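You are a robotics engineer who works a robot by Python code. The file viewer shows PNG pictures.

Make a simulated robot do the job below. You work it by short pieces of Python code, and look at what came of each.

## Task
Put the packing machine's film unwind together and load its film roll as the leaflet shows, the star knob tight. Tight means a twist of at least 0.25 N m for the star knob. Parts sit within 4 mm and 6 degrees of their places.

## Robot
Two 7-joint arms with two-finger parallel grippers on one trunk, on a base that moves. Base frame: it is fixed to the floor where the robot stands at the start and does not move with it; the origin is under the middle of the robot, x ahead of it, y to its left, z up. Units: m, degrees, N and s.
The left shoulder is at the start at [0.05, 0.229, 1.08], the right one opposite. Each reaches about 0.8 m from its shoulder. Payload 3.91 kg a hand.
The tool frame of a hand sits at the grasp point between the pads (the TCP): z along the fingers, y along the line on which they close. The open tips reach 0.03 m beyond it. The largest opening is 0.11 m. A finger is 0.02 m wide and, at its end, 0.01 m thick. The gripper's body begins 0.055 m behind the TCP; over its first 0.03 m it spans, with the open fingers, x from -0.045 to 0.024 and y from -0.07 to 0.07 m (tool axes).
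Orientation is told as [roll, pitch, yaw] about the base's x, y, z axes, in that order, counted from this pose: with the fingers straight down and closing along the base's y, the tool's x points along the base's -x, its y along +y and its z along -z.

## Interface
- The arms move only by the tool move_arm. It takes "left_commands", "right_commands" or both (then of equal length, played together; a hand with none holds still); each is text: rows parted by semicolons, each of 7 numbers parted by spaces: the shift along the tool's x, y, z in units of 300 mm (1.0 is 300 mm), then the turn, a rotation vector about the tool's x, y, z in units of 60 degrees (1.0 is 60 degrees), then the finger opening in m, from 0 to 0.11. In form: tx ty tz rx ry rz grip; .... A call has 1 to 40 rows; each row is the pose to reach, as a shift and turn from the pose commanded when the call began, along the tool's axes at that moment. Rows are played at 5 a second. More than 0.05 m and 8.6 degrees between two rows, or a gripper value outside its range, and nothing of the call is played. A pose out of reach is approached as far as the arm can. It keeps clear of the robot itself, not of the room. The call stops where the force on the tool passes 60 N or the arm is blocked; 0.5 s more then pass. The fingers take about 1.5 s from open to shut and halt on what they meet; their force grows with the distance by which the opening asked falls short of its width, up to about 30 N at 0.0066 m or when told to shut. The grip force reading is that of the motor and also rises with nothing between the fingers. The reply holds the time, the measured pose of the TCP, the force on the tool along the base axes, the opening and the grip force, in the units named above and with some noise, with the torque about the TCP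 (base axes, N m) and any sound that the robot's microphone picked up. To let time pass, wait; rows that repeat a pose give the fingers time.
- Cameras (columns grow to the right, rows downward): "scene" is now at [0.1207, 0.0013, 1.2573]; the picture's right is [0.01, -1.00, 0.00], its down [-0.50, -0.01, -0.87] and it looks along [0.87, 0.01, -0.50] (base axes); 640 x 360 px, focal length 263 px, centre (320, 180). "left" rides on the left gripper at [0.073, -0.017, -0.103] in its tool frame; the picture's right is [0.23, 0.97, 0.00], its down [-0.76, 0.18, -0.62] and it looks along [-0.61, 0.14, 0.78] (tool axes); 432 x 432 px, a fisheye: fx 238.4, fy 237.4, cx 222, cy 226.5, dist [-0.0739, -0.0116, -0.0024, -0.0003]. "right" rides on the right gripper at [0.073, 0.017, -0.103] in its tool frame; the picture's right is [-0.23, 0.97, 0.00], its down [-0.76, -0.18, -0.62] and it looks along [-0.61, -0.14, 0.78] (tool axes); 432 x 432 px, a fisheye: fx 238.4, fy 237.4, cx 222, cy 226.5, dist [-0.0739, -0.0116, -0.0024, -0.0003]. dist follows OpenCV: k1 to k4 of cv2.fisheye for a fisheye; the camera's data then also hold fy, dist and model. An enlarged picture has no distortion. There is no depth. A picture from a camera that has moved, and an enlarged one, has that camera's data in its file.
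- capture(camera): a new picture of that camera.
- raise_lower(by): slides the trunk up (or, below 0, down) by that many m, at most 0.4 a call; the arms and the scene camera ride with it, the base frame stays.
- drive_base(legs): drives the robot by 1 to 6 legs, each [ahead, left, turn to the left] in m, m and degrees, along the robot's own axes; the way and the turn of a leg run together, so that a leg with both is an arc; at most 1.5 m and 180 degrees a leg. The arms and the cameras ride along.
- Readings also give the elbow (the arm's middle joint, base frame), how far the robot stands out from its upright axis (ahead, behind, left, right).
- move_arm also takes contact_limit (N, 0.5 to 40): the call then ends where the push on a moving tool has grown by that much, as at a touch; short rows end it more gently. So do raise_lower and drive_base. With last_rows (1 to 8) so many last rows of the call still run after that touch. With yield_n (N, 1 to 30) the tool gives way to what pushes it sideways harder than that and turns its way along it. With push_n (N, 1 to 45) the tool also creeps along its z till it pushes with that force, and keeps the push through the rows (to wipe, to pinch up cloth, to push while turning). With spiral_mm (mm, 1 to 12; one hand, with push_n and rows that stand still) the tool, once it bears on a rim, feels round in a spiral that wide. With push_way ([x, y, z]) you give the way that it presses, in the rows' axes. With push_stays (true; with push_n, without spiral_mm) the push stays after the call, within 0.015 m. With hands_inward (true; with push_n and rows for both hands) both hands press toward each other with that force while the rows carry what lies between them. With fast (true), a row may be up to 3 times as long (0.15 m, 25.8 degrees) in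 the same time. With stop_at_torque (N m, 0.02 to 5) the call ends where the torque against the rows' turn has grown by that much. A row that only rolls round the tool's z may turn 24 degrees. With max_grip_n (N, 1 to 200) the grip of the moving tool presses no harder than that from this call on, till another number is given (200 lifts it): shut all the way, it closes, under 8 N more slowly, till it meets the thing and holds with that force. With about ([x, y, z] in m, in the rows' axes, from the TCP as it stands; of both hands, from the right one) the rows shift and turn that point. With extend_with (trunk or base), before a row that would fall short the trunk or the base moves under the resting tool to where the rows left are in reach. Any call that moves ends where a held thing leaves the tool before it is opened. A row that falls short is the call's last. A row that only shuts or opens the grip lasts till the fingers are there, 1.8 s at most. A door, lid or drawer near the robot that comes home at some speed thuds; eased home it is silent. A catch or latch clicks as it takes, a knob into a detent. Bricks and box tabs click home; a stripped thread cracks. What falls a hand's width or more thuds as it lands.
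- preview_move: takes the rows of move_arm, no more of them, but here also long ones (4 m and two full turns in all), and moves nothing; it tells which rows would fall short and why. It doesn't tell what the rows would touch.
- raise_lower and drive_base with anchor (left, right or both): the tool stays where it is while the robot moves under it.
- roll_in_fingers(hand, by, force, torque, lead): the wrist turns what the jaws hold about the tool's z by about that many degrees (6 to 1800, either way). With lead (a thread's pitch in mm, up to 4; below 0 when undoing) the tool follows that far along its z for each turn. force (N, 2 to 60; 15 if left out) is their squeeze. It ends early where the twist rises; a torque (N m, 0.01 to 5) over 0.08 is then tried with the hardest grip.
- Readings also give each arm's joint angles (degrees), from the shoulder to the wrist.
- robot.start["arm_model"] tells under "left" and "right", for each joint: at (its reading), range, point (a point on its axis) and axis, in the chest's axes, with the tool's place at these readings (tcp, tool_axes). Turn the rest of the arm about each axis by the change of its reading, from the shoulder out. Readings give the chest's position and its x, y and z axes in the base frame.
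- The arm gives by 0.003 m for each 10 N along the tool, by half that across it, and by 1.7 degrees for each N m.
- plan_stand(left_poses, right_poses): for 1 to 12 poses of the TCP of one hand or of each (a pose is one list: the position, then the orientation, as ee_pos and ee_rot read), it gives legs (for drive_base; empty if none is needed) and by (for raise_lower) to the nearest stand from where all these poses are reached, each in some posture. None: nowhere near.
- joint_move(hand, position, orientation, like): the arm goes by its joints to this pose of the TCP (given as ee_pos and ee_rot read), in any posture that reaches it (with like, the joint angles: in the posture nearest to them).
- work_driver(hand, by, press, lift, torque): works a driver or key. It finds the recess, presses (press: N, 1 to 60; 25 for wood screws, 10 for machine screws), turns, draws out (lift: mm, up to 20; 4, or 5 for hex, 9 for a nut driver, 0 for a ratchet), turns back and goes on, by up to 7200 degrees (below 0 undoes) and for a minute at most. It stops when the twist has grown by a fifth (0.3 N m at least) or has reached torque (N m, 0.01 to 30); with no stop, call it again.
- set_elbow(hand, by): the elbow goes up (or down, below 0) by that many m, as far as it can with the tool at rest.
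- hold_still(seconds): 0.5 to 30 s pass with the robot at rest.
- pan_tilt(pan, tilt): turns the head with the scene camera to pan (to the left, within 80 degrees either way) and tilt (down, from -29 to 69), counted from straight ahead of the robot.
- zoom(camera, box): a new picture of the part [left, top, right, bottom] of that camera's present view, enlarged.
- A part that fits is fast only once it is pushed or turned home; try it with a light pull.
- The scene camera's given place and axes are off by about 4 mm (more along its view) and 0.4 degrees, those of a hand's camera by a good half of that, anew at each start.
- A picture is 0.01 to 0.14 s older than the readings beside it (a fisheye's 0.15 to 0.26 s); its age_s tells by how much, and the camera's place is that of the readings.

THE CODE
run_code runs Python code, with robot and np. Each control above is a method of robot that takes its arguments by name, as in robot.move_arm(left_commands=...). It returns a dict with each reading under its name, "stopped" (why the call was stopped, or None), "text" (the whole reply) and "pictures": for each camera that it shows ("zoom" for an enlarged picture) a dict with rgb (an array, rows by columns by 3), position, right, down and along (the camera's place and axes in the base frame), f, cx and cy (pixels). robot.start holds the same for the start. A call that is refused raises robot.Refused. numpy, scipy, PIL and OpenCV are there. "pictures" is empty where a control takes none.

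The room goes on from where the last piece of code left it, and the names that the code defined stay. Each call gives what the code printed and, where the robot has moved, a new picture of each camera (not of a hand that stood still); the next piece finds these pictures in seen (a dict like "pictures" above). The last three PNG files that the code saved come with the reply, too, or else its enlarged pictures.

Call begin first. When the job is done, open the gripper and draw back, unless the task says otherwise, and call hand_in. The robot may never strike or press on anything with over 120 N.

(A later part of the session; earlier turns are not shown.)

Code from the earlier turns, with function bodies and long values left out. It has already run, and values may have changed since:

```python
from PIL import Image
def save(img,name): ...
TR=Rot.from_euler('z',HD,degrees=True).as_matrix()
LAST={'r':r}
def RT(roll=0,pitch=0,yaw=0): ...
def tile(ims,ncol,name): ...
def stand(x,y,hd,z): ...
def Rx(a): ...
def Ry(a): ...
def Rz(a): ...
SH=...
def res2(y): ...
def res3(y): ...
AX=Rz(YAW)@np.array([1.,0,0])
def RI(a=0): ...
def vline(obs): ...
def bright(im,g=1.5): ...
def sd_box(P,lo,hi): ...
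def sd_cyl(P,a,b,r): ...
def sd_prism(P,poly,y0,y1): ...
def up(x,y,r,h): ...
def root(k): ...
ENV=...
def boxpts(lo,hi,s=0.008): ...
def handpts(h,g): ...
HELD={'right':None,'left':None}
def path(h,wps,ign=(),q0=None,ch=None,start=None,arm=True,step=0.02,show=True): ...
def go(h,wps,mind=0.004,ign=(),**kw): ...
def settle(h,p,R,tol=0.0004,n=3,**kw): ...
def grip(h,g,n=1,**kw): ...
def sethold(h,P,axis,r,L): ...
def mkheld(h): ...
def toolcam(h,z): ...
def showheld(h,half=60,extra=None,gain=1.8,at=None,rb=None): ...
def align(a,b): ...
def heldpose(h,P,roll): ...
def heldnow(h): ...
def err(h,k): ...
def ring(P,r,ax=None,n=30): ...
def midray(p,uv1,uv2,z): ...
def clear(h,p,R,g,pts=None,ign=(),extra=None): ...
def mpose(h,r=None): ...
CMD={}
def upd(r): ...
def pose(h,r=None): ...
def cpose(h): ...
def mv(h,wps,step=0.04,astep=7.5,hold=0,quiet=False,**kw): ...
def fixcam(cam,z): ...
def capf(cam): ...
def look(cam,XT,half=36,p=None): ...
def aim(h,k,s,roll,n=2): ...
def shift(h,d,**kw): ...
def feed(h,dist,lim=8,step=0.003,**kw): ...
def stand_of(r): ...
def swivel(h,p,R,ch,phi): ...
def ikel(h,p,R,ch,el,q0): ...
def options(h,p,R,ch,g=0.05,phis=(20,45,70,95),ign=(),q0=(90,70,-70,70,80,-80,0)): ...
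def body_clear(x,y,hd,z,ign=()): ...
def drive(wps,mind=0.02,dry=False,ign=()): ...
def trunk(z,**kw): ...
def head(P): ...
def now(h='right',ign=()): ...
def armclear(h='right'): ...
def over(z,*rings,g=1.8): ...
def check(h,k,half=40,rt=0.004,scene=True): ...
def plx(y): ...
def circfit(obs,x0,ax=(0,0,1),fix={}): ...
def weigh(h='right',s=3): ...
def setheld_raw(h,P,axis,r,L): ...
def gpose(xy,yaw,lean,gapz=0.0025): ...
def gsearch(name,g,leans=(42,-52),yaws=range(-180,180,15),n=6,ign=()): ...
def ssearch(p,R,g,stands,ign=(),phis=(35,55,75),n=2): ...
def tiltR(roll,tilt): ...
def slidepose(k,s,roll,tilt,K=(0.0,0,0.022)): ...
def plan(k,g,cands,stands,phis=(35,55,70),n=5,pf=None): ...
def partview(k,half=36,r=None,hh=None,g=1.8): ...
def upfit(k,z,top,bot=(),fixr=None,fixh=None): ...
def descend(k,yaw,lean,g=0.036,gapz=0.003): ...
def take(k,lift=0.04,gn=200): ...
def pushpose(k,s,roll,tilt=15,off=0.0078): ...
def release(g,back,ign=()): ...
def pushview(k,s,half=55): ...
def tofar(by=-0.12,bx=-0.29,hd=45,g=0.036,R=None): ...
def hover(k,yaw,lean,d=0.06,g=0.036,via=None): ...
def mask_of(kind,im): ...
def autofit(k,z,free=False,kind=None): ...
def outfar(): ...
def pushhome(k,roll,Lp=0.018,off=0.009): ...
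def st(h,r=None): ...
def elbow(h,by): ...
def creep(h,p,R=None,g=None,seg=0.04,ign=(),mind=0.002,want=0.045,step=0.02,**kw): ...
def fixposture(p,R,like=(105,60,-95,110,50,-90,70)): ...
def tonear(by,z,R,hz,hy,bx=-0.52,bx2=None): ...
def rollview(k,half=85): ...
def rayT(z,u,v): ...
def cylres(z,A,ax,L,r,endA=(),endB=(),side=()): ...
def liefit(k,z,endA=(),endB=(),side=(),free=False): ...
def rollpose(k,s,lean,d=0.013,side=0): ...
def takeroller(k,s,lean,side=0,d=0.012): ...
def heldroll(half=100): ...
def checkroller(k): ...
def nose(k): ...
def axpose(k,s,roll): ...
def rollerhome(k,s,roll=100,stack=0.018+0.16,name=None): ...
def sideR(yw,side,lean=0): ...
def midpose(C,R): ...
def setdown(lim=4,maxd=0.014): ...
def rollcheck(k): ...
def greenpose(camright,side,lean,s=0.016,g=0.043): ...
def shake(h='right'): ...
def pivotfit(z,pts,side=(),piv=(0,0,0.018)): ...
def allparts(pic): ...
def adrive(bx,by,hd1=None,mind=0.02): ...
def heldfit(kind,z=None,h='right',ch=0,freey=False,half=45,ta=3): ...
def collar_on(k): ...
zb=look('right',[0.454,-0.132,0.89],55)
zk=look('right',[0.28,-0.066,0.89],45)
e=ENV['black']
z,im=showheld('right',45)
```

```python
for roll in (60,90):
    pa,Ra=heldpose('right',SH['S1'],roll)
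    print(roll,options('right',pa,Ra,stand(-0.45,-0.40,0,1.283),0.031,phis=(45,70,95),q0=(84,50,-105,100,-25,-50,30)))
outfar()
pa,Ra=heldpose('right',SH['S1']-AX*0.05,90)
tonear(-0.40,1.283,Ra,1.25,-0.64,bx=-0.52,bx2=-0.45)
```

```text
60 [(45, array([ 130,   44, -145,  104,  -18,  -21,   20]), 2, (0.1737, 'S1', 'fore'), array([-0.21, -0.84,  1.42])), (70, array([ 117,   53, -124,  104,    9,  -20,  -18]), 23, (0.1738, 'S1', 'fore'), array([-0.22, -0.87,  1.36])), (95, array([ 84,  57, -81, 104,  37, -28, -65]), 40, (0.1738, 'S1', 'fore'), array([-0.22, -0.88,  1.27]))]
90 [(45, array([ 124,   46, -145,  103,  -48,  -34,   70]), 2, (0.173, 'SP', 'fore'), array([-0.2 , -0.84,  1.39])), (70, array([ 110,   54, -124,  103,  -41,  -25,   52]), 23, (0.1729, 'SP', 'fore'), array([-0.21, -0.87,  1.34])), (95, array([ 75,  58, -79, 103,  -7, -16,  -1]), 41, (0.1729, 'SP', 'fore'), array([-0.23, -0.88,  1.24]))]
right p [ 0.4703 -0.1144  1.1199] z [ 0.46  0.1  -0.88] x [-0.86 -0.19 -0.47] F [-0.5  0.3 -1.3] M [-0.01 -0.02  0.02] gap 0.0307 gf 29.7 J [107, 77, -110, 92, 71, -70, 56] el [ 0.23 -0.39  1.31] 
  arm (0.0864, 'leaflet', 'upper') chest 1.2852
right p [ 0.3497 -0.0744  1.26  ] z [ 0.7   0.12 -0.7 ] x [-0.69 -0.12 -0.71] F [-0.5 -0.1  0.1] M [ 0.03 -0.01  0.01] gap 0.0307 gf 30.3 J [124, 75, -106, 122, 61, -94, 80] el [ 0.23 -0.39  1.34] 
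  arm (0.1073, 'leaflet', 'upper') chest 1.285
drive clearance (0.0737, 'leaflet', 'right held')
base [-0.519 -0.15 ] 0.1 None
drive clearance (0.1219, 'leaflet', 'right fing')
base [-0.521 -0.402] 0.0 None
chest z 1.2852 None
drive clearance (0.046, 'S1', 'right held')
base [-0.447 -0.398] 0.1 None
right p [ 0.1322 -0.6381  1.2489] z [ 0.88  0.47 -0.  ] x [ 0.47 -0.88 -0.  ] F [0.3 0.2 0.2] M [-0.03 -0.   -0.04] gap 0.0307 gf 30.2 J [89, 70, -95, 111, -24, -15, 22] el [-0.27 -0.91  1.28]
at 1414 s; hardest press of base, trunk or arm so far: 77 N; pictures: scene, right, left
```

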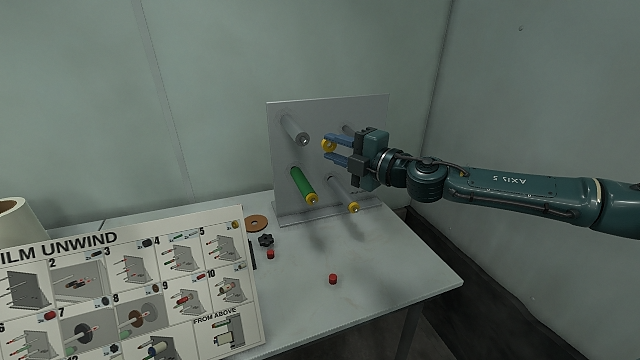

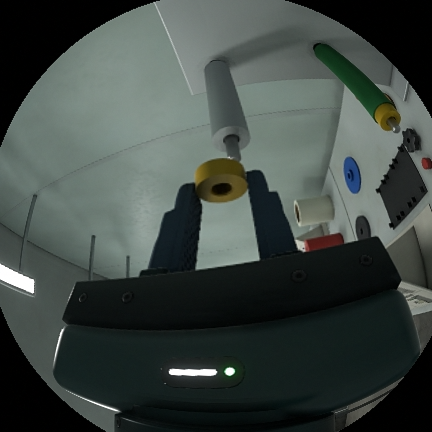

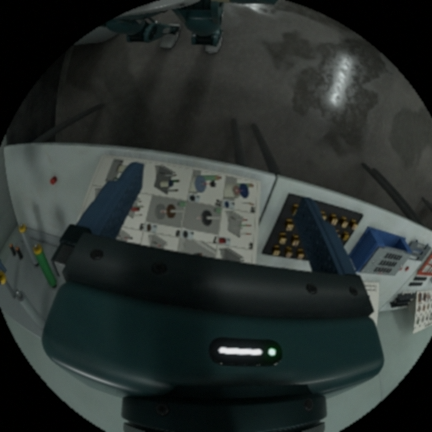

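```python
elbow('right',0.05)
go('right',[heldpose('right',SH['S1']-AX*0.035,90)],step=0.015,quiet=True)
aim('right','S1',-0.010,90)
z=check('right','S1')
```

```text
right p [ 0.1311 -0.6386  1.2505] z [ 0.88  0.47 -0.  ] x [ 0.47 -0.88 -0.  ] F [ 0.3  0.4 -0.2] M [-0.02 -0.02  0.02] gap 0.0307 gf 30.4 J [113, 66, -124, 111, -42, -20, 48] el [-0.26 -0.9   1.33] 
  S1: depth -9.5 mm, to plate 213.8; lateral y,z [-0.2 -0.1] angle y,z [-0.01  0.36]
at 1419 s; hardest press of base, trunk or arm so far: 77 N; pictures: scene, right, a.png
```

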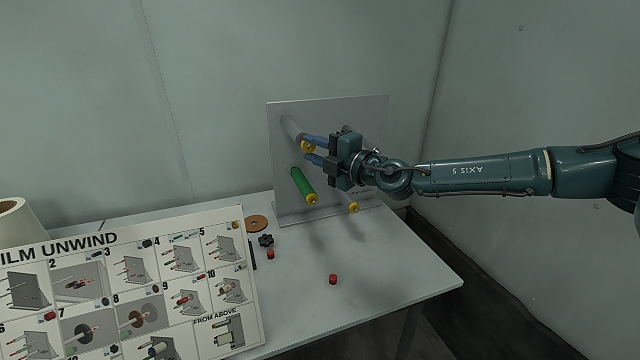

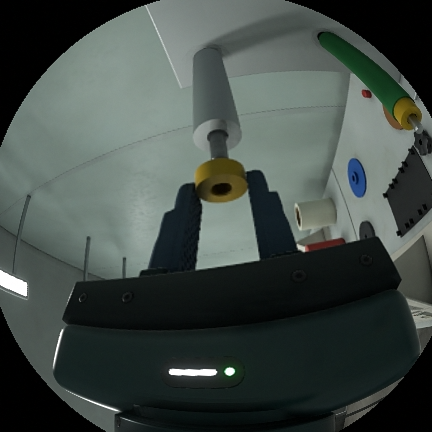

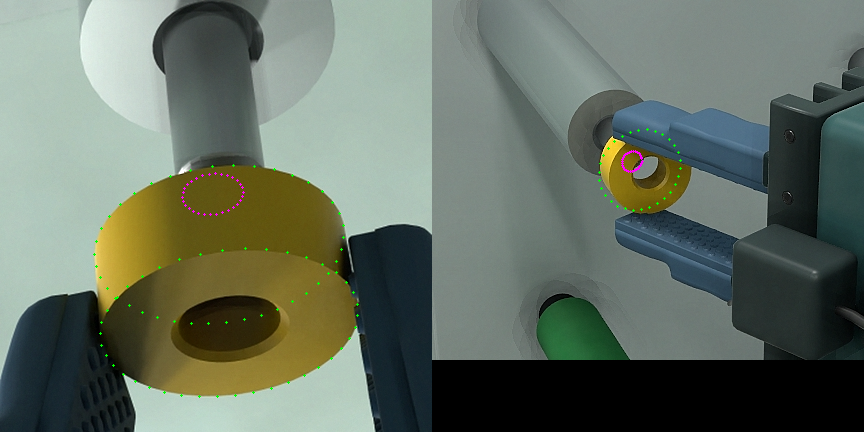

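```python
collar_on('S1')
```

```text
right p [ 0.1924 -0.5999  1.2402] z [0.88 0.47 0.  ] x [ 0.47 -0.88  0.  ] F [ 0.   0.9 -0.7] M [0.01 0.03 0.05] gap 0.0307 gf 30.0 J [103, 54, -115, 98, -42, -22, 50] el [-0.2  -0.87  1.32] 
  S1: depth 20.1 mm, to plate 184.3; lateral y,z [-0.1 -0.2] angle y,z [-0.01  0.22]
right p [ 0.1981 -0.6006  1.2406] z [0.88 0.47 0.  ] x [ 0.47 -0.88  0.  ] F [-3.6 -0.3 -1.2] M [-0.01  0.08  0.03] gap 0.0307 gf 30.2 J [102, 53, -114, 96, -44, -20, 51] el [-0.2  -0.87  1.31] stopped in row 11 (right hand): the force on the tool changed by as much as was asked; the commanded pose now 
  S1: depth 25.7 mm, to plate 178.7; lateral y,z [-0.7  0.2] angle y,z [0.29 0.09]
right p [ 0.2004 -0.6005  1.2396] z [0.89 0.46 0.  ] x [ 0.46 -0.89  0.  ] F [ 0.9  0.9 -0.3] M [ 0.   -0.01 -0.03] gap 0.046 gf 0.2 J [102, 53, -115, 96, -42, -21, 50] el [-0.2  -0.87  1.32] 
right p [ 0.1556 -0.601   1.2396] z [0.89 0.46 0.  ] x [ 0.46 -0.89  0.  ] F [-0.4  0.1  0.5] M [ 0.03 -0.01  0.02] gap 0.046 gf 0.1 J [106, 59, -118, 108, -36, -25, 43] el [-0.22 -0.88  1.32]
at 1429 s; hardest press of base, trunk or arm so far: 77 N; pictures: scene, right, a.png
```

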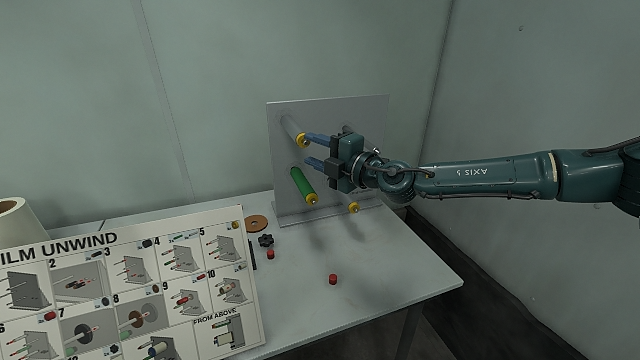

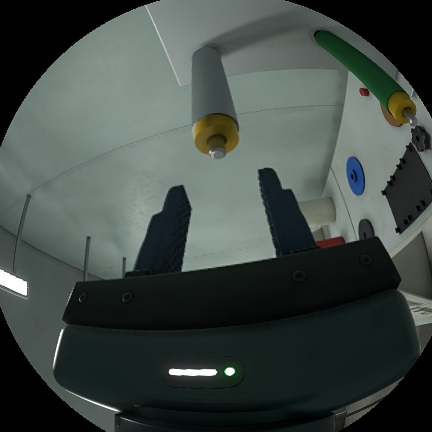

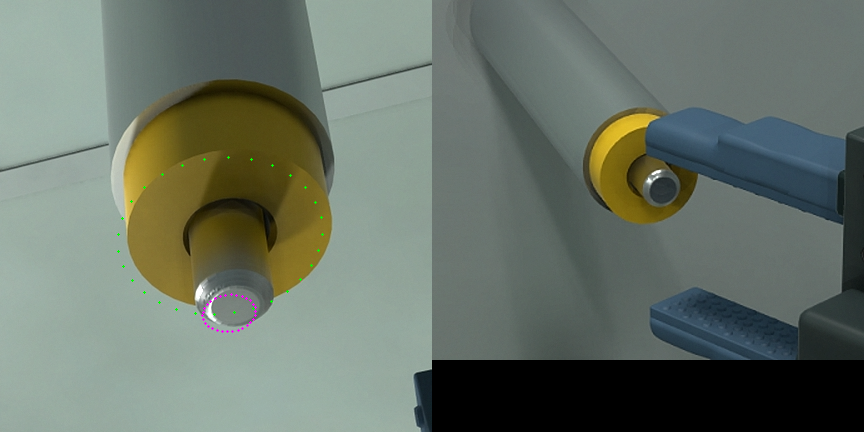

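```python
go('right',[([0.10,-0.62,1.24],RI(90),0.04)],step=0.02,astep=5,quiet=True)
trunk(1.19)
pg,Rg=gpose(ENV['cap1'][1],45,8)
w=[([0.08,-0.63,1.08],Ry(30)@RI(90),0.04),([0.07,-0.63,1.02],Ry(60)@RI(75),0.04),(pg-Rg[:,2]*0.06,Rg,0.04)]
path('right',w)
go('right',w,step=0.02,astep=5,hold=2)
upd(robot.hold_still(seconds=0.5))
z,im=partview('cap1');save(im,'a.png')
```

```text
chest z 1.1924 None
path 19 [(0.0442, ('cap1', 'fing'), 18), (0.05, ('S2', 'body'), 16), (0.0578, ('cS2', 'body'), 17)] ikerr 0 margin 15 q [ 108.7   39.3 -125.1   84.7  108.6  -61.4   -7.7]
right p [ 0.0969 -0.6356  0.9736] z [ 0.1   0.09 -0.99] x [-0.7  -0.7  -0.14] F [ 1.3 -0.5  0.3] M [ 0.04 -0.    0.  ] gap 0.04 gf 0.1 J [105, 41, -118, 85, 104, -65, -7] el [-0.16 -0.82  1.25]
at 1439 s; hardest press of base, trunk or arm so far: 77 N; pictures: scene, right, left, a.png
```

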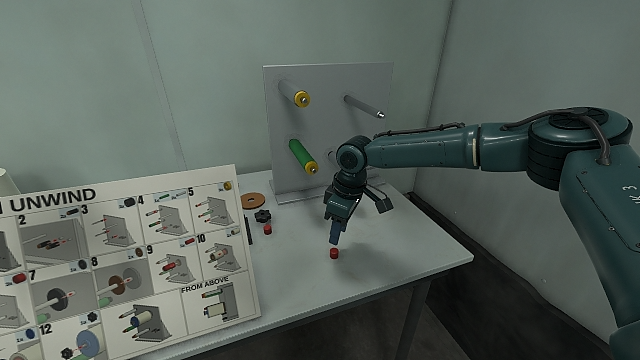

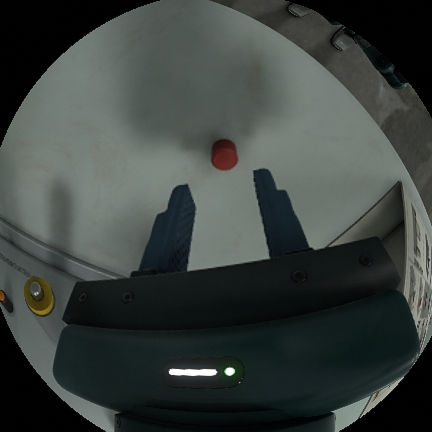

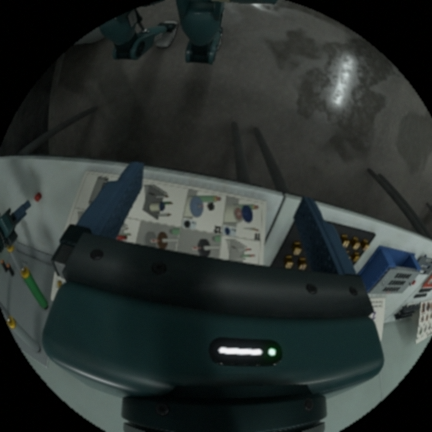

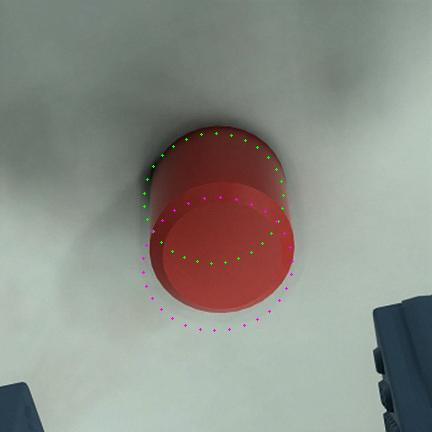

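```python
autofit('cap1',z,free=True)
e=ENV['cap1'];save(over(z,ring(e[1],e[3],[0,0,1]),ring(e[2],e[3]-0.0018,[0,0,1])),'c.png')
z=descend('cap1',45,8,0.04,gapz=0.004)
autofit('cap1',z,free=True)
z=take('cap1',lift=0.04)
heldfit('red',z,ch=0.0018,ta=2)
shake()
z,im=showheld('right',45);save(im,'a.png')
```

```text
cap1 [ 0.1023 -0.6282  0.011   0.0199] rms px 0.3
right p [ 0.0977 -0.6333  0.9452] z [ 0.09  0.09 -0.99] x [-0.71 -0.7  -0.13] F [ 0.3  0.3 -0.5] M [ 0.03  0.02 -0.03] gap 0.04 gf 0.0 J [102, 40, -118, 83, 103, -63, -6] el [-0.16 -0.82  1.23] 
  arm (0.0987, 'S2', 'fore') chest 1.1916
right p [ 0.1007 -0.6294  0.9155] z [ 0.1   0.1  -0.99] x [-0.7  -0.7  -0.15] F [-0.3  1.   0.4] M [-0.03  0.03  0.  ] gap 0.04 gf 0.1 J [99, 39, -120, 82, 102, -59, -6] el [-0.14 -0.81  1.22] 
  arm (0.0873, 'S2', 'fore') chest 1.1894
cap1 [ 0.1026 -0.6288  0.0109  0.0198] rms px 0.4
right p [ 0.1007 -0.6294  0.9155] z [ 0.1   0.1  -0.99] x [-0.7  -0.7  -0.15] F [ 0.5  1.  -0.5] M [-0.01 -0.   -0.04] gap 0.0211 gf 29.8 J [99, 39, -120, 82, 102, -59, -6] el [-0.14 -0.81  1.22] 
raw in-hand [ 0.0034 -0.001   0.0354] [ 0.1461 -0.0017  0.9893]
right p [ 0.1005 -0.6292  0.9558] z [ 0.1   0.1  -0.99] x [-0.7  -0.7  -0.14] F [ 0.5 -0.5  0.8] M [ 0.   -0.03 -0.04] gap 0.0211 gf 29.8 J [102, 40, -118, 84, 103, -63, -6] el [-0.15 -0.81  1.23] 
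  arm (0.1008, 'S2', 'fore') chest 1.1894
held fit [0.003  0.0002 0.0362] was [0.0034 0.     0.0354] angle 8.4 was 8.4 rms 1.8
right p [ 0.1003 -0.6292  0.9562] z [ 0.1   0.1  -0.99] x [-0.7  -0.7  -0.14] F [-0.5 -0.4 -0.8] M [-0.01  0.02  0.  ] gap 0.0211 gf 29.8 J [104, 40, -119, 84, 104, -63, -6] el [-0.15 -0.81  1.24]
at 1448 s; hardest press of base, trunk or arm so far: 77 N; pictures: scene, right, c.png, a.png
```

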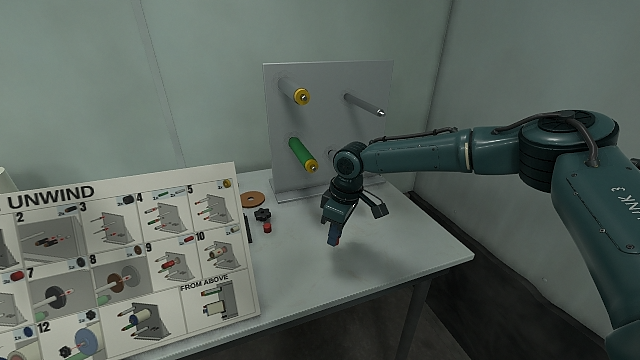

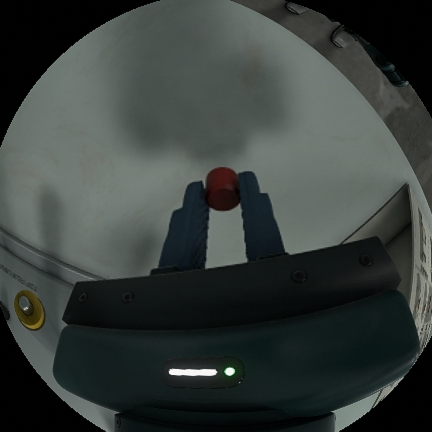

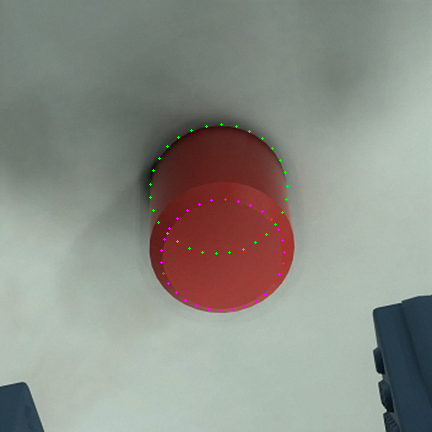

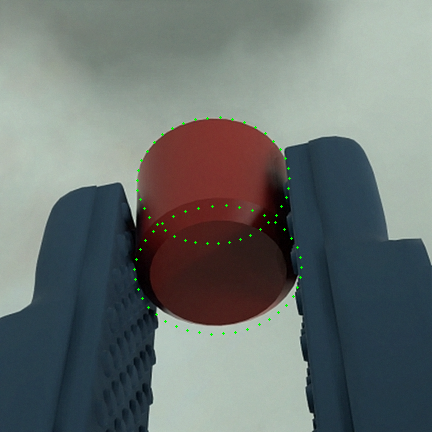

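```python
pa,Ra=heldpose('right',SH['S2']-AX*0.04,90)
w=[([0.07,-0.63,1.02],Ry(60)@RI(75)),([0.09,-0.62,1.06],Ry(30)@RI(90)),(pa,Ra)]
go('right',w,step=0.02,astep=5,hold=2)
aim('right','S2',-0.010,90)
z=check('right','S2')
```

```text
right p [ 0.1321 -0.6148  1.0701] z [ 0.99  0.15 -0.01] x [ 0.15 -0.99  0.  ] F [ 0.1 -0.1  0.5] M [0.04 0.02 0.  ] gap 0.0211 gf 30.4 J [94, 56, -117, 115, -24, -55, 28] el [-0.21 -0.87  1.19] 
  S2: depth -9.9 mm, to plate 212.9; lateral y,z [-0.1  0.2] angle y,z [-0.01  0.13]
at 1456 s; hardest press of base, trunk or arm so far: 77 N; pictures: scene, right, a.png
```

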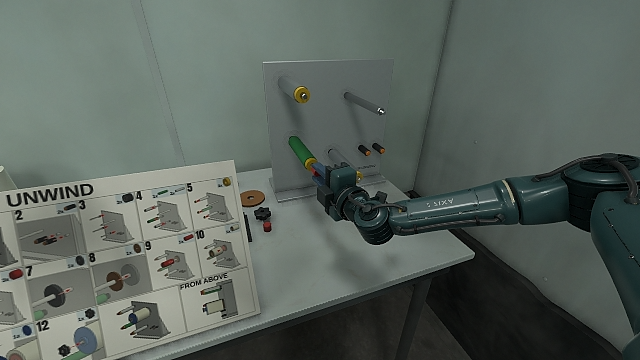

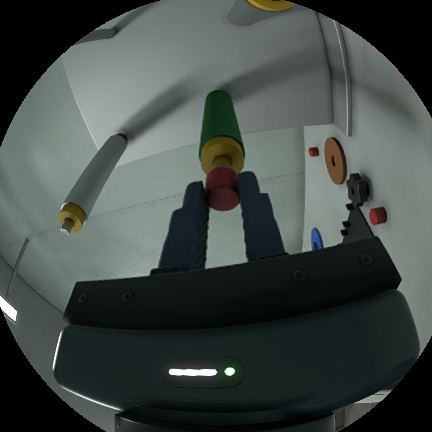

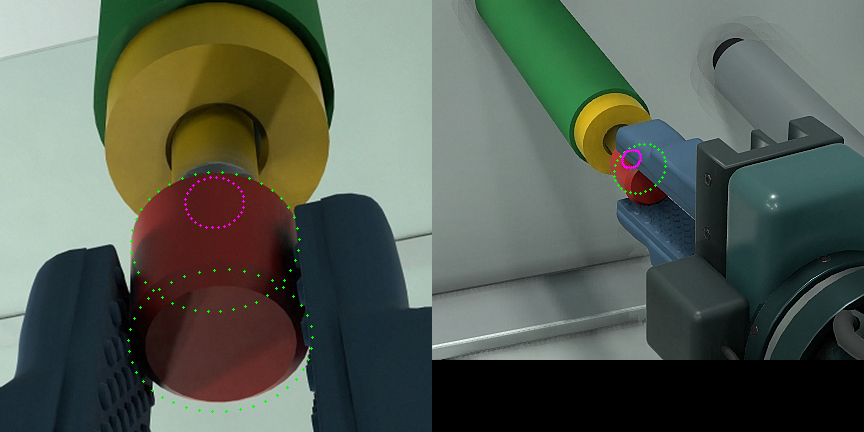

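```python
def snd():
    return [l for l in LAST['r']['text'].split('\n') if 'sound' in l.lower() or 'click' in l.lower() or 'thud' in l.lower()]
feed('right',0.026,8,0.0015);err('right','S2');print(snd())
z=check('right','S2')
```

```text
right p [ 0.1849 -0.6154  1.0715] z [ 0.99  0.15 -0.01] x [ 0.15 -0.99  0.  ] F [-3.5 -2.  -1.7] M [-0.01  0.06 -0.01] gap 0.0211 gf 30.1 J [94, 50, -116, 103, -24, -49, 30] el [-0.18 -0.85  1.19] stopped in row 18 (right hand): the force on the tool changed by as much as was asked; the commanded pose now 
  S2: depth 13.0 mm, to plate 190.0; lateral y,z [-1.1  1.1] angle y,z [-0.31 -0.27]
[]
at 1461 s; hardest press of base, trunk or arm so far: 77 N; pictures: scene, right, a.png
```

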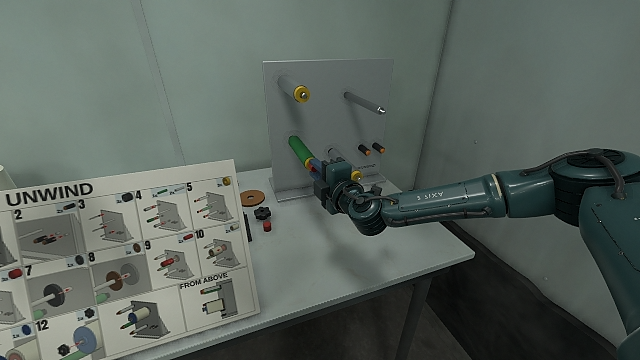

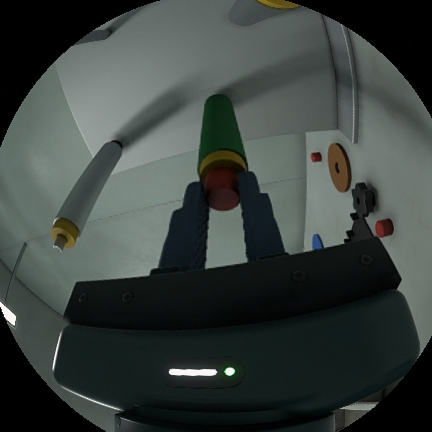

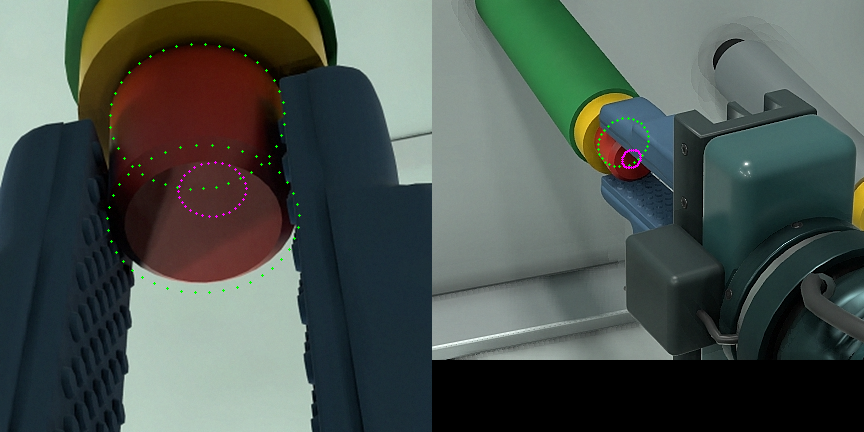

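```python
feed('right',0.006,15,0.0005);err('right','S2');print(snd());print(LAST['r']['text'][:700])
feed('right',-0.008,5,0.0005) if False else None
p,R=cpose('right');pm,Rm=mpose('right');print(p,pm)
```

```text
right p [ 0.1851 -0.6155  1.0715] z [ 0.99  0.15 -0.01] x [ 0.15 -0.99  0.  ] F [-15.4  -3.5  -3.9] M [-0.02  0.08 -0.11] gap 0.0211 gf 29.9 J [94, 50, -116, 103, -24, -48, 30] el [-0.18 -0.85  1.19] 
    ['heard: snap']
  S2: depth 13.1 mm, to plate 189.9; lateral y,z [-1.   1.1] angle y,z [-0.01 -0.27]
[]
clock: 1463.6
left_ee_pos: [0.6549, -0.3618, 1.2083]
left_ee_rot: [-0.1, -0.8, 41.0]
left_ft_force: [-0.2, 0.0, -0.1]
left_moment: [0.03, -0.02, -0.01]
left_finger_gap: 0.11
left_finger_force: 0.1
left_joint angles: [127.9, 65.4, -82.4, 126.6, -50.5, 111.6, -109.6]
left_elbow: [0.409, -0.2414, 1.2733]
right_ee_pos: [1.2339, -0.4772, 1.0715]
right_ee_rot: [-89.7, 0.2, 139.7]
right_ft_force: [-9.4, -12.7, -3.9]
right_moment: [-0.07, 0.05, -0.11]
right_finger_gap: 0.0211
right_finger_force: 29.9
right_joint angles: [94.1, 49.8, -115.7, 103.0, -23.6, -48.4, 30.3]
right_elbow: [1.1114, -0.897, 1.1874]
right joints allow a turn about the tool's z of: [310.0, -220.0]
trunk travel left (down, up): [
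[ 0.1851 -0.6155  1.0715] [ 0.1851 -0.6155  1.0715]
at 1464 s; hardest press of base, trunk or arm so far: 77 N; pictures: scene
```

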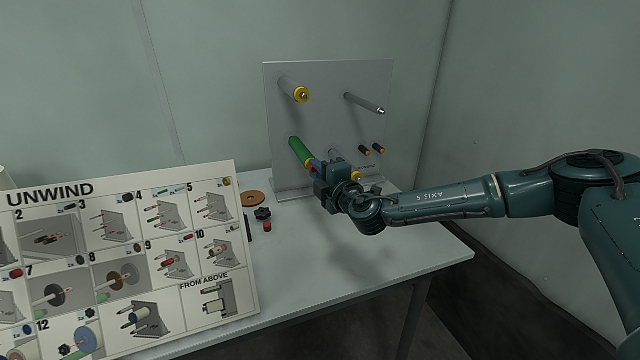

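```python
def pulltest(k,back=0.0045):
    p,R=cpose('right');mv('right',[(p-AX*back,R)],step=0.002,hold=2)
    for i in range(3):
        p,R=cpose('right');mv('right',[(p-AX*0.001,R)],step=0.001,hold=3,quiet=True)
        F=TR.T@np.array(LAST['r']['right_ft_force']);print('  F',np.round(F,1),'x',mpose('right')[0][0].round(4))
        if F[0]>3: break
    return F[0]
def cap_done(k):
    grip('right',0.04);HELD['right']=None
    CMD.clear();p,R=cpose('right');go('right',[(p-AX*0.045,R)],step=0.01,ign=(k,'r'+k,'c'+k),hold=2)
    ENV['k'+k]=('cyl',root(k)-AX*0.21,root(k)-AX*0.19,0.011)
    upd(robot.hold_still(seconds=0.5))
    z=look('right',SH[k]+AX*0.01,40);zs=look('scene',SH[k]+AX*0.015,24)
    tile([over(z,ring(root(k)-AX*0.21,0.0092),ring(root(k)-AX*0.19,0.016),g=1.4),bright(zs['rgb'],1.3)[:,104:536]],2,'a.png')
f=pulltest('S2')
if f>3: cap_done('S2')
```

```text
right p [ 0.185  -0.6156  1.0714] z [ 0.99  0.15 -0.  ] x [ 0.15 -0.99  0.  ] F [-6.5 -0.6 -4.3] M [-0.02  0.01  0.02] gap 0.0211 gf 30.0 J [94, 50, -116, 103, -24, -48, 30] el [-0.19 -0.85  1.19] 
  F [-4.2 -2.6 -4.6] x 0.1849
  F [-2.4 -0.5 -5.1] x 0.1834
  F [-1.6 -1.9 -4.1] x 0.1834
at 1468 s; hardest press of base, trunk or arm so far: 77 N; pictures: scene
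```

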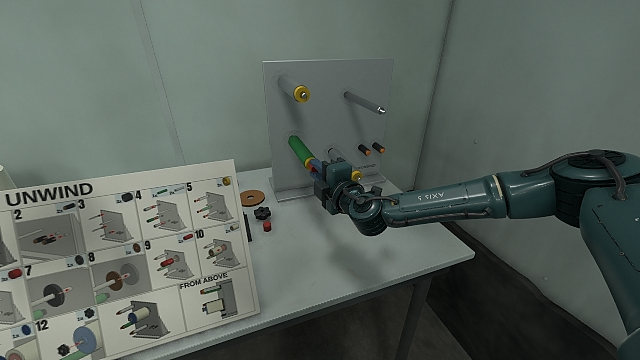

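```python
def pulltest(k,back=0.0045,n=6):
    if back: 
        p,R=cpose('right');mv('right',[(p-AX*back,R)],step=0.002,hold=2)
    for i in range(n):
        CMD.clear();p,R=cpose('right');mv('right',[(p-AX*0.001,R)],step=0.001,hold=3,quiet=True)
        F=TR.T@np.array(LAST['r']['right_ft_force']);print('  F',np.round(F,1),'x',mpose('right')[0][0].round(4))
        if F[0]>3: break
    return F[0]
f=pulltest('S2',0,5)
if f>3: cap_done('S2')
```

```text
F [ 1.6 -0.6 -4. ] x 0.1834
  F [ 3.9 -1.5 -2.9] x 0.1834
right p [ 0.1818 -0.6138  1.0718] z [ 0.99  0.15 -0.  ] x [ 0.15 -0.99  0.  ] F [ 0.3 -0.6  0.6] M [-0.01 -0.01  0.01] gap 0.0402 gf 0.1 J [94, 50, -115, 104, -24, -49, 30] el [-0.19 -0.85  1.19] 
right p [ 0.136  -0.6141  1.0711] z [ 0.99  0.15 -0.  ] x [ 0.15 -0.99 -0.01] F [ 0.2  0.5 -0.2] M [ 0.01 -0.01  0.05] gap 0.0402 gf 0.1 J [93, 56, -115, 114, -25, -54, 27] el [-0.21 -0.88  1.19]
at 1473 s; hardest press of base, trunk or arm so far: 77 N; pictures: scene, right, a.png
```

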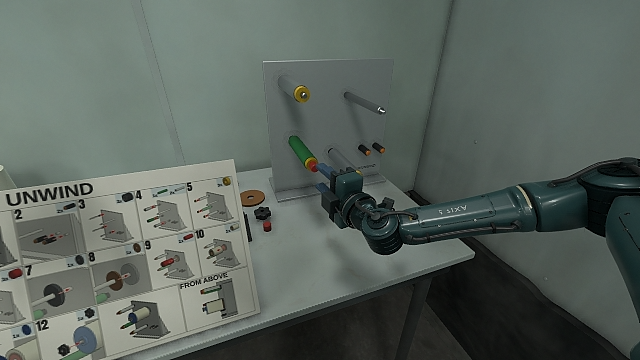

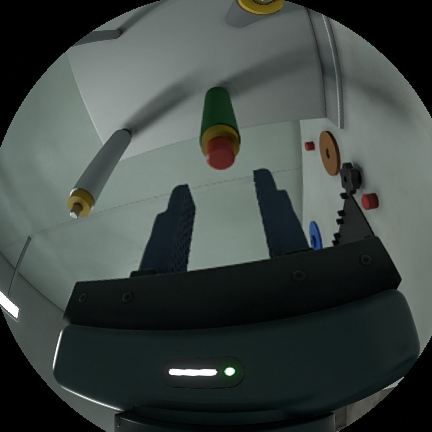

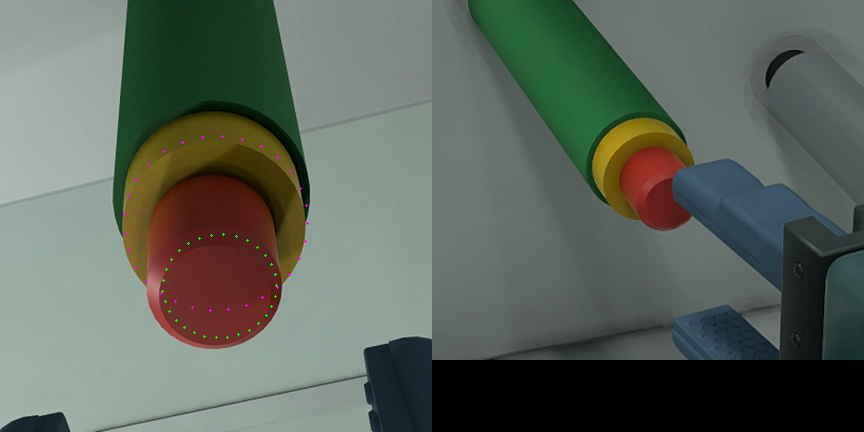

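```python
z,im=partview('cap2',30)
autofit('cap2',z)
e=ENV['cap2'];im=over(z,ring(e[1],e[3],[0,0,1]),ring(e[2],e[3],[0,0,1]))
ENV['knob']=up(0.302,-0.485,0.026,0.026)
zk,imk=partview('knob',30)
tile([im,imk],2,'a.png')
print(gsearch('cap2',0.036,leans=(0,10,20,30,40),yaws=range(-45,61,15),n=10))
stands=[(-0.384,-0.38,0,1.23),(-0.384,-0.33,0,1.23),(-0.36,-0.33,0,1.283),(-0.384,-0.28,0,1.25),(-0.34,-0.36,15,1.25)]
plan('cap2',0.036,[(0,10),(15,10),(15,20),(15,30),(0,20),(15,0),(30,30),(15,40)],stands,n=8,phis=(35,55,75))
```

```text
cap2 [ 0.2483 -0.483   0.0112  0.02  ] rms px 0.6
[(0.012, 0, 10, 'rack', 'fing'), (0.012, 0, 0, 'rack', 'fing'), (0.0108, -30, 0, 'rack', 'fing'), (0.0106, -15, 10, 'rack', 'fing'), (0.0104, 15, 0, 'rack', 'fing'), (0.0104, -15, 0, 'rack', 'fing'), (0.0098, 15, 10, 'rack', 'fing'), (0.0095, 30, 0, 'knob', 'fing'), (0.0095, -30, 10, 'knob', 'fing'), (0.0094, 15, 20, 'rack', 'fing')]
   (0.052, "yaw 15 lean 10 hand (0.0098, 'rack', 'fing') stand [-0.34, -0.36, 15.0, 1.25] phi 75 q [84, 45, -109, 85, 80, -59, 44] arm (0.0368, 'kS2', 'fore')")
   (0.052, "yaw 15 lean 0 hand (0.0104, 'rack', 'fing') stand [-0.34, -0.36, 15.0, 1.25] phi 75 q [84, 40, -108, 74, 91, -68, 35] arm (0.037, 'kS2', 'fore')")
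   (0.047, "yaw 15 lean 40 hand (0.0091, 'rack', 'fing') stand [-0.38, -0.38, 0.0, 1.23] phi 55 q [94, 20, -131, 80, 49, -30, 82] arm (0.0317, 'leaflet', 'fore')")
   (0.046, "yaw 0 lean 10 hand (0.012, 'rack', 'fing') stand [-0.34, -0.36, 15.0, 1.25] phi 75 q [84, 44, -109, 85, 78, -62, 61] arm (0.0312, 'leaflet', 'fore')")
   (0.042, "yaw 15 lean 20 hand (0.0094, 'rack', 'fing') stand [-0.38, -0.38, 0.0, 1.23] phi 55 q [94, 13, -128, 62, 100, -42, 35] arm (0.0271, 'leaflet', 'fore')")
   (0.041, "yaw 15 lean 30 hand (0.0092, 'rack', 'fing') stand [-0.38, -0.38, 0.0, 1.23] phi 55 q [95, 17, -130, 73, 78, -33, 55] arm (0.0264, 'leaflet', 'fore')")
   (0.026, "yaw 0 lean 20 hand (0.0071, 'leaflet', 'wrist') stand [-0.38, -0.38, 0.0, 1.23] phi 55 q [94, 11, -128, 62, 94, -47, 55] arm (0.011, 'leaflet', 'fore')")
at 1473 s; hardest press of base, trunk or arm so far: 77 N; pictures: a.png
```

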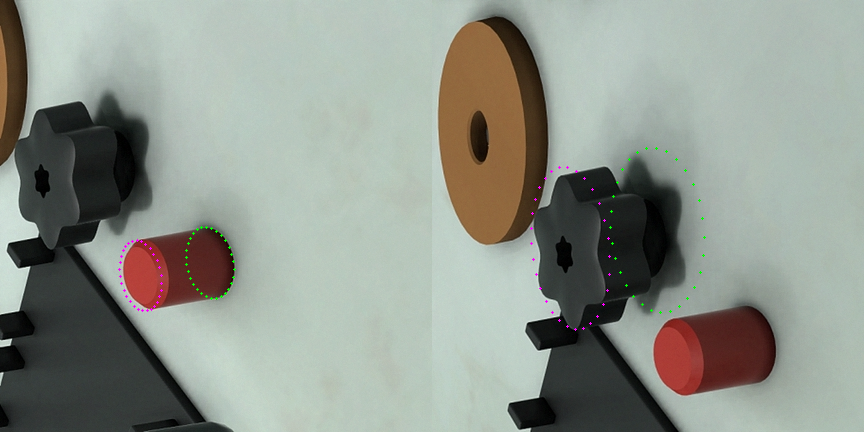

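```python
res=[]
for s in ((-0.34,-0.36,15,1.25),(-0.384,-0.39,0,1.23),(-0.36,-0.38,10,1.24),(-0.34,-0.40,15,1.25)):
    ch=stand(*s)
    for yaw,lean in ((15,10),(25,10),(20,20)):
        pg,Rg=gpose(ENV['cap2'][1],yaw,lean,0.004)
        Ra=gpose([0,0],35,8)[1]
        pts=[([0.12,-0.555,0.97],Ra),([0.16,-0.525,0.945],Ra),([0.20,-0.505,0.945],gpose([0,0],(35+yaw)/2,(8+lean)/2)[1]),(pg+[-0.003,0,0.028],Rg),(pg,Rg)]
        for phi in (60,75,90):
            out=[]
            for p,R in pts:
                o=options('right',p,R,ch,0.036,phis=(phi,),ign=('cap2',),q0=(84,45,-109,85,80,-59,44))
                out.append(o[0][3][0] if o else -1)
            hc=min(clear('right',np.array(p),R,0.036,None,('cap2',('table','fing')))[0] for p,R in pts)
            res.append((min(out),s,yaw,lean,phi,out,hc))
res.sort(key=lambda a:-a[0])
for r in res[:8]: print(r)
print(body_clear(-0.34,-0.36,15,1.25),body_clear(-0.34,-0.40,15,1.25))
```

```text
(0.032, (-0.34, -0.36, 15, 1.25), 25, 10, 75, [0.0861, 0.0541, 0.0355, 0.032, 0.0333], (0.0078, 'kS2', 'body'))
(0.032, (-0.384, -0.39, 0, 1.23), 25, 10, 60, [0.0861, 0.0541, 0.0355, 0.032, 0.037], (0.0078, 'kS2', 'body'))
(0.032, (-0.384, -0.39, 0, 1.23), 25, 10, 75, [0.0861, 0.0541, 0.0355, 0.032, 0.0385], (0.0078, 'kS2', 'body'))
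(0.032, (-0.384, -0.39, 0, 1.23), 25, 10, 90, [0.0861, 0.0541, 0.0355, 0.032, 0.0393], (0.0078, 'kS2', 'body'))
(0.032, (-0.36, -0.38, 10, 1.24), 25, 10, 60, [0.0861, 0.0541, 0.0355, 0.032, 0.0424], (0.0078, 'kS2', 'body'))
(0.032, (-0.36, -0.38, 10, 1.24), 25, 10, 75, [0.0861, 0.0541, 0.0355, 0.032, 0.0354], (0.0078, 'kS2', 'body'))
(0.0306, (-0.34, -0.4, 15, 1.25), 25, 10, 75, [0.0861, 0.0541, 0.0355, 0.032, 0.0306], (0.0078, 'kS2', 'body'))
(0.0298, (-0.36, -0.38, 10, 1.24), 25, 10, 90, [0.0861, 0.0541, 0.0355, 0.032, 0.0298], (0.0078, 'kS2', 'body'))
[(-0.0164, 'leaflet', 'right wrist'), (-0.0055, 'leaflet', 'right body'), (0.278, 'bin', 'legs'), (0.2794, 'leaflet', 'left fing'), (0.2927, 'leaflet', 'left body')] [(0.0167, 'cS2', 'right cam'), (0.0168, 'rS2', 'right cam'), (0.242, 'bin', 'legs'), (0.2794, 'leaflet', 'left fing'), (0.2927, 'leaflet', 'left body')]
at 1473 s; hardest press of base, trunk or arm so far: 77 N; pictures: none, as the robot has not moved
```

```python
w=[([0.09,-0.62,1.06],Ry(30)@RI(90),0.036),([0.07,-0.62,1.02],Ry(60)@RI(70),0.036),([0.08,-0.60,0.98],RT(0,-8,35),0.036)]
go('right',w,step=0.02,astep=5,hold=2,quiet=True)
trunk(1.23,anchor='right')
adrive(-0.384,-0.39)
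pg,Rg=gpose(ENV['cap2'][1],25,10,0.004)
best=[]
for yaw1 in (35,45):
  for (x1,y1) in ((0.15,-0.53),(0.16,-0.52),(0.15,-0.52),(0.14,-0.53)):
    for (x2,y2) in ((0.19,-0.50),(0.20,-0.495),(0.185,-0.505)):
        Ra=gpose([0,0],yaw1,8)[1]
        w=[([0.115,-0.555,0.95],Ra,0.036),([x1,y1,0.94],Ra,0.036),([x2,y2,0.94],gpose([0,0],(25+yaw1)/2,9)[1],0.036),(pg+[-0.003,0,0.025],Rg,0.036)]
        d,bad,q=path('right',w,ign=(('table','fing'),('cap2','fing'),('rack','fing'),('knob','fing')),show=False,arm=False,step=0.01)
        best.append((d,yaw1,x1,y1,x2,y2,w))
best.sort(key=lambda a:-a[0]);print([b[:6] for b in best[:5]])
WIN=best[0][6];path('right',WIN)
```

```text
chest z 1.2289 None
body (-0.0036, 'kS2', 'right body')
base [-0.387 -0.392] 0.1 None
right p [ 0.0803 -0.601   0.9807] z [ 0.12  0.08 -0.99] x [-0.81 -0.57 -0.14] F [ 0.5 -0.2 -0.3] M [0.   0.   0.03] gap 0.0357 gf 0.0 J [106, 47, -122, 106, 92, -60, 22] el [-0.12 -0.83  1.28] 
[(0.0105, 35, 0.16, -0.52, 0.19, -0.5), (0.0105, 35, 0.16, -0.52, 0.2, -0.495), (0.0105, 35, 0.16, -0.52, 0.185, -0.505), (0.0096, 35, 0.15, -0.53, 0.19, -0.5), (0.0096, 35, 0.15, -0.53, 0.2, -0.495)]
path 12 [(0.0109, ('kS2', 'body'), 4), (0.0109, ('leaflet', 'body'), 6), (0.0118, ('cap2', 'fing'), 11)] ikerr 0 margin 25 q [  89.5   10.3 -113.5   50.   102.9  -62.1   13.4]
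at 1484 s; hardest press of base, trunk or arm so far: 77 N; pictures: scene, right, left
```

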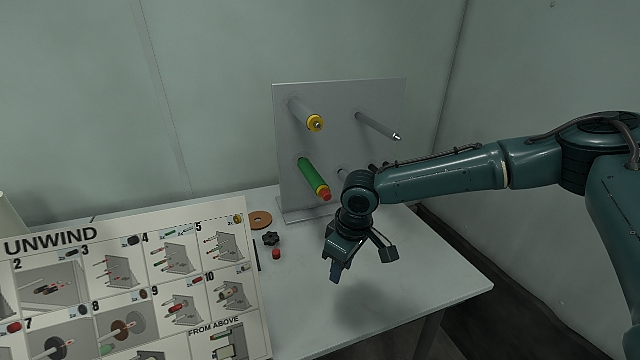

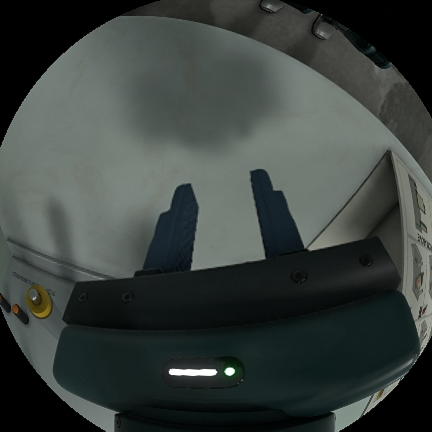

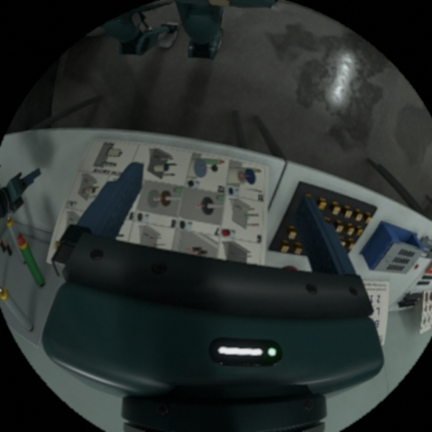

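```python
for ww in WIN:
    creep('right',ww[0],ww[1],0.036,step=0.012,contact_limit=8)
    if LAST['r']['stopped']: break
upd(robot.hold_still(seconds=0.5))
z,im=partview('cap2');save(im,'a.png')
```

```text
right p [ 0.1151 -0.555   0.9496] z [ 0.11  0.08 -0.99] x [-0.81 -0.57 -0.14] F [ 0.2 -0.6  0.6] M [0.03 0.02 0.  ] gap 0.0357 gf 0.1 J [99, 36, -120, 95, 93, -58, 23] el [-0.07 -0.79  1.26] 
  arm (0.0785, 'kS2', 'fore') chest 1.2263
right p [ 0.1599 -0.5197  0.94  ] z [ 0.11  0.08 -0.99] x [-0.81 -0.57 -0.13] F [ 0.1  0.2 -0.3] M [-0.01 -0.01  0.01] gap 0.0357 gf 0.1 J [95, 26, -117, 80, 97, -59, 18] el [-0.05 -0.74  1.24] 
  arm (0.0474, 'leaflet', 'fore') chest 1.2284
right p [ 0.19   -0.5     0.9399] z [ 0.14  0.08 -0.99] x [-0.86 -0.49 -0.16] F [-0.3 -0.8 -1.3] M [-0.    0.03  0.01] gap 0.0357 gf 0.1 J [93, 20, -115, 71, 98, -60, 20] el [-0.04 -0.71  1.23] 
  arm (0.0297, 'leaflet', 'fore') chest 1.2284
right p [ 0.2425 -0.4842  0.9403] z [ 0.15  0.08 -0.99] x [-0.89 -0.42 -0.17] F [ 0.7  0.5 -0.1] M [ 0.01  0.01 -0.03] gap 0.0357 gf 0.0 J [88, 10, -111, 50, 101, -63, 13] el [-0.03 -0.66  1.21] 
  arm (0.0324, 'leaflet', 'fore') chest 1.2279
at 1496 s; hardest press of base, trunk or arm so far: 77 N; pictures: scene, right, a.png
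```

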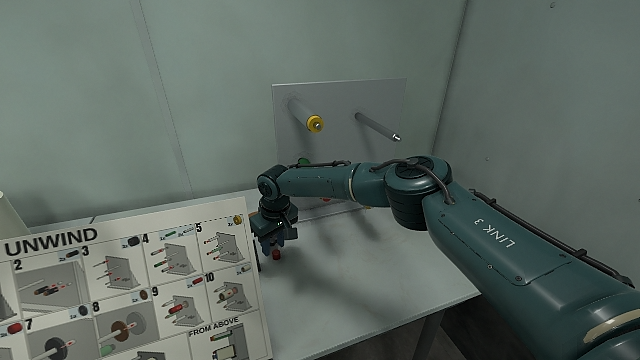

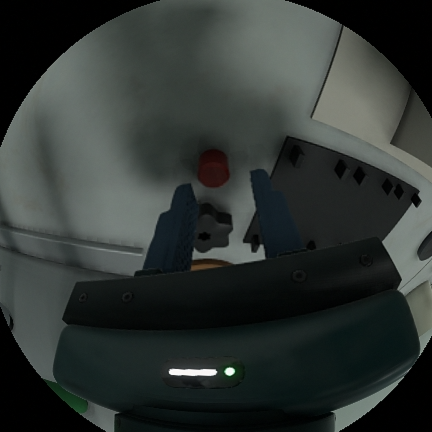

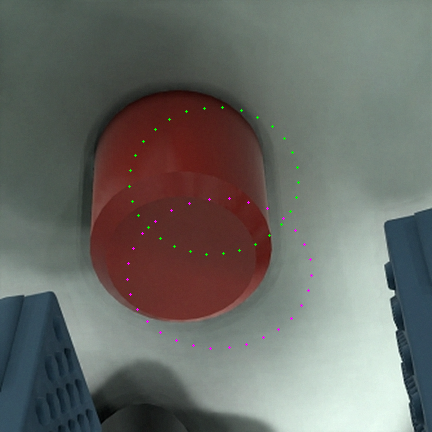

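```python
e=ENV['cap2'];ENV['cap2']=up(e[1][0],e[1][1],0.011,0.02)
autofit('cap2',z)
ZKN1=look('right',[0.302,-0.487,0.9],36);save(bright(ZKN1['rgb'],2.2),'b.png')
z=descend('cap2',25,10,0.036,gapz=0.004)
autofit('cap2',z)
z=take('cap2',lift=0.028)
heldfit('red',z,ch=0.0018,ta=2)
z,im=showheld('right',45);save(im,'a.png')
```

```text
cap2 [ 0.2467 -0.4881  0.011   0.02  ] rms px 0.3
right p [ 0.2391 -0.4915  0.9449] z [ 0.16  0.07 -0.99] x [-0.89 -0.41 -0.17] F [-0.6 -0.9 -0.3] M [-0.02  0.01  0.  ] gap 0.0357 gf 0.0 J [92, 12, -115, 53, 104, -62, 15] el [-0.03 -0.67  1.22] 
  arm (0.0358, 'leaflet', 'fore') chest 1.2219
right p [ 0.2441 -0.4894  0.9153] z [ 0.16  0.07 -0.99] x [-0.89 -0.41 -0.17] F [-0.4  0.3 -1.2] M [-0.01  0.01  0.01] gap 0.0357 gf 0.1 J [87, 10, -114, 47, 103, -60, 12] el [-0.02 -0.65  1.2 ] 
  arm (0.0426, 'leaflet', 'fore') chest 1.2219
cap2 [ 0.2457 -0.4879  0.011   0.02  ] rms px 0.5
right p [ 0.2441 -0.4894  0.9153] z [ 0.16  0.07 -0.99] x [-0.89 -0.41 -0.17] F [-0.1  0.6  0.7] M [-0.    0.01  0.02] gap 0.0203 gf 29.8 J [87, 10, -114, 47, 103, -60, 12] el [-0.02 -0.65  1.2 ] 
raw in-hand [0.0041 0.0007 0.0351] [0.1719 0.     0.9851]
right p [ 0.2442 -0.4894  0.9437] z [ 0.16  0.07 -0.99] x [-0.89 -0.41 -0.17] F [ 0.5  0.4 -0.1] M [ 0.   -0.01  0.  ] gap 0.0203 gf 30.0 J [90, 11, -113, 50, 103, -63, 13] el [-0.03 -0.66  1.21] 
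  arm (0.0376, 'leaflet', 'fore') chest 1.2219
held fit [0.0041 0.0001 0.0339] was [0.0041 0.     0.0351] angle 9.6 was 9.9 rms 2.32
at 1502 s; hardest press of base, trunk or arm so far: 77 N; pictures: scene, right, b.png, a.png
```

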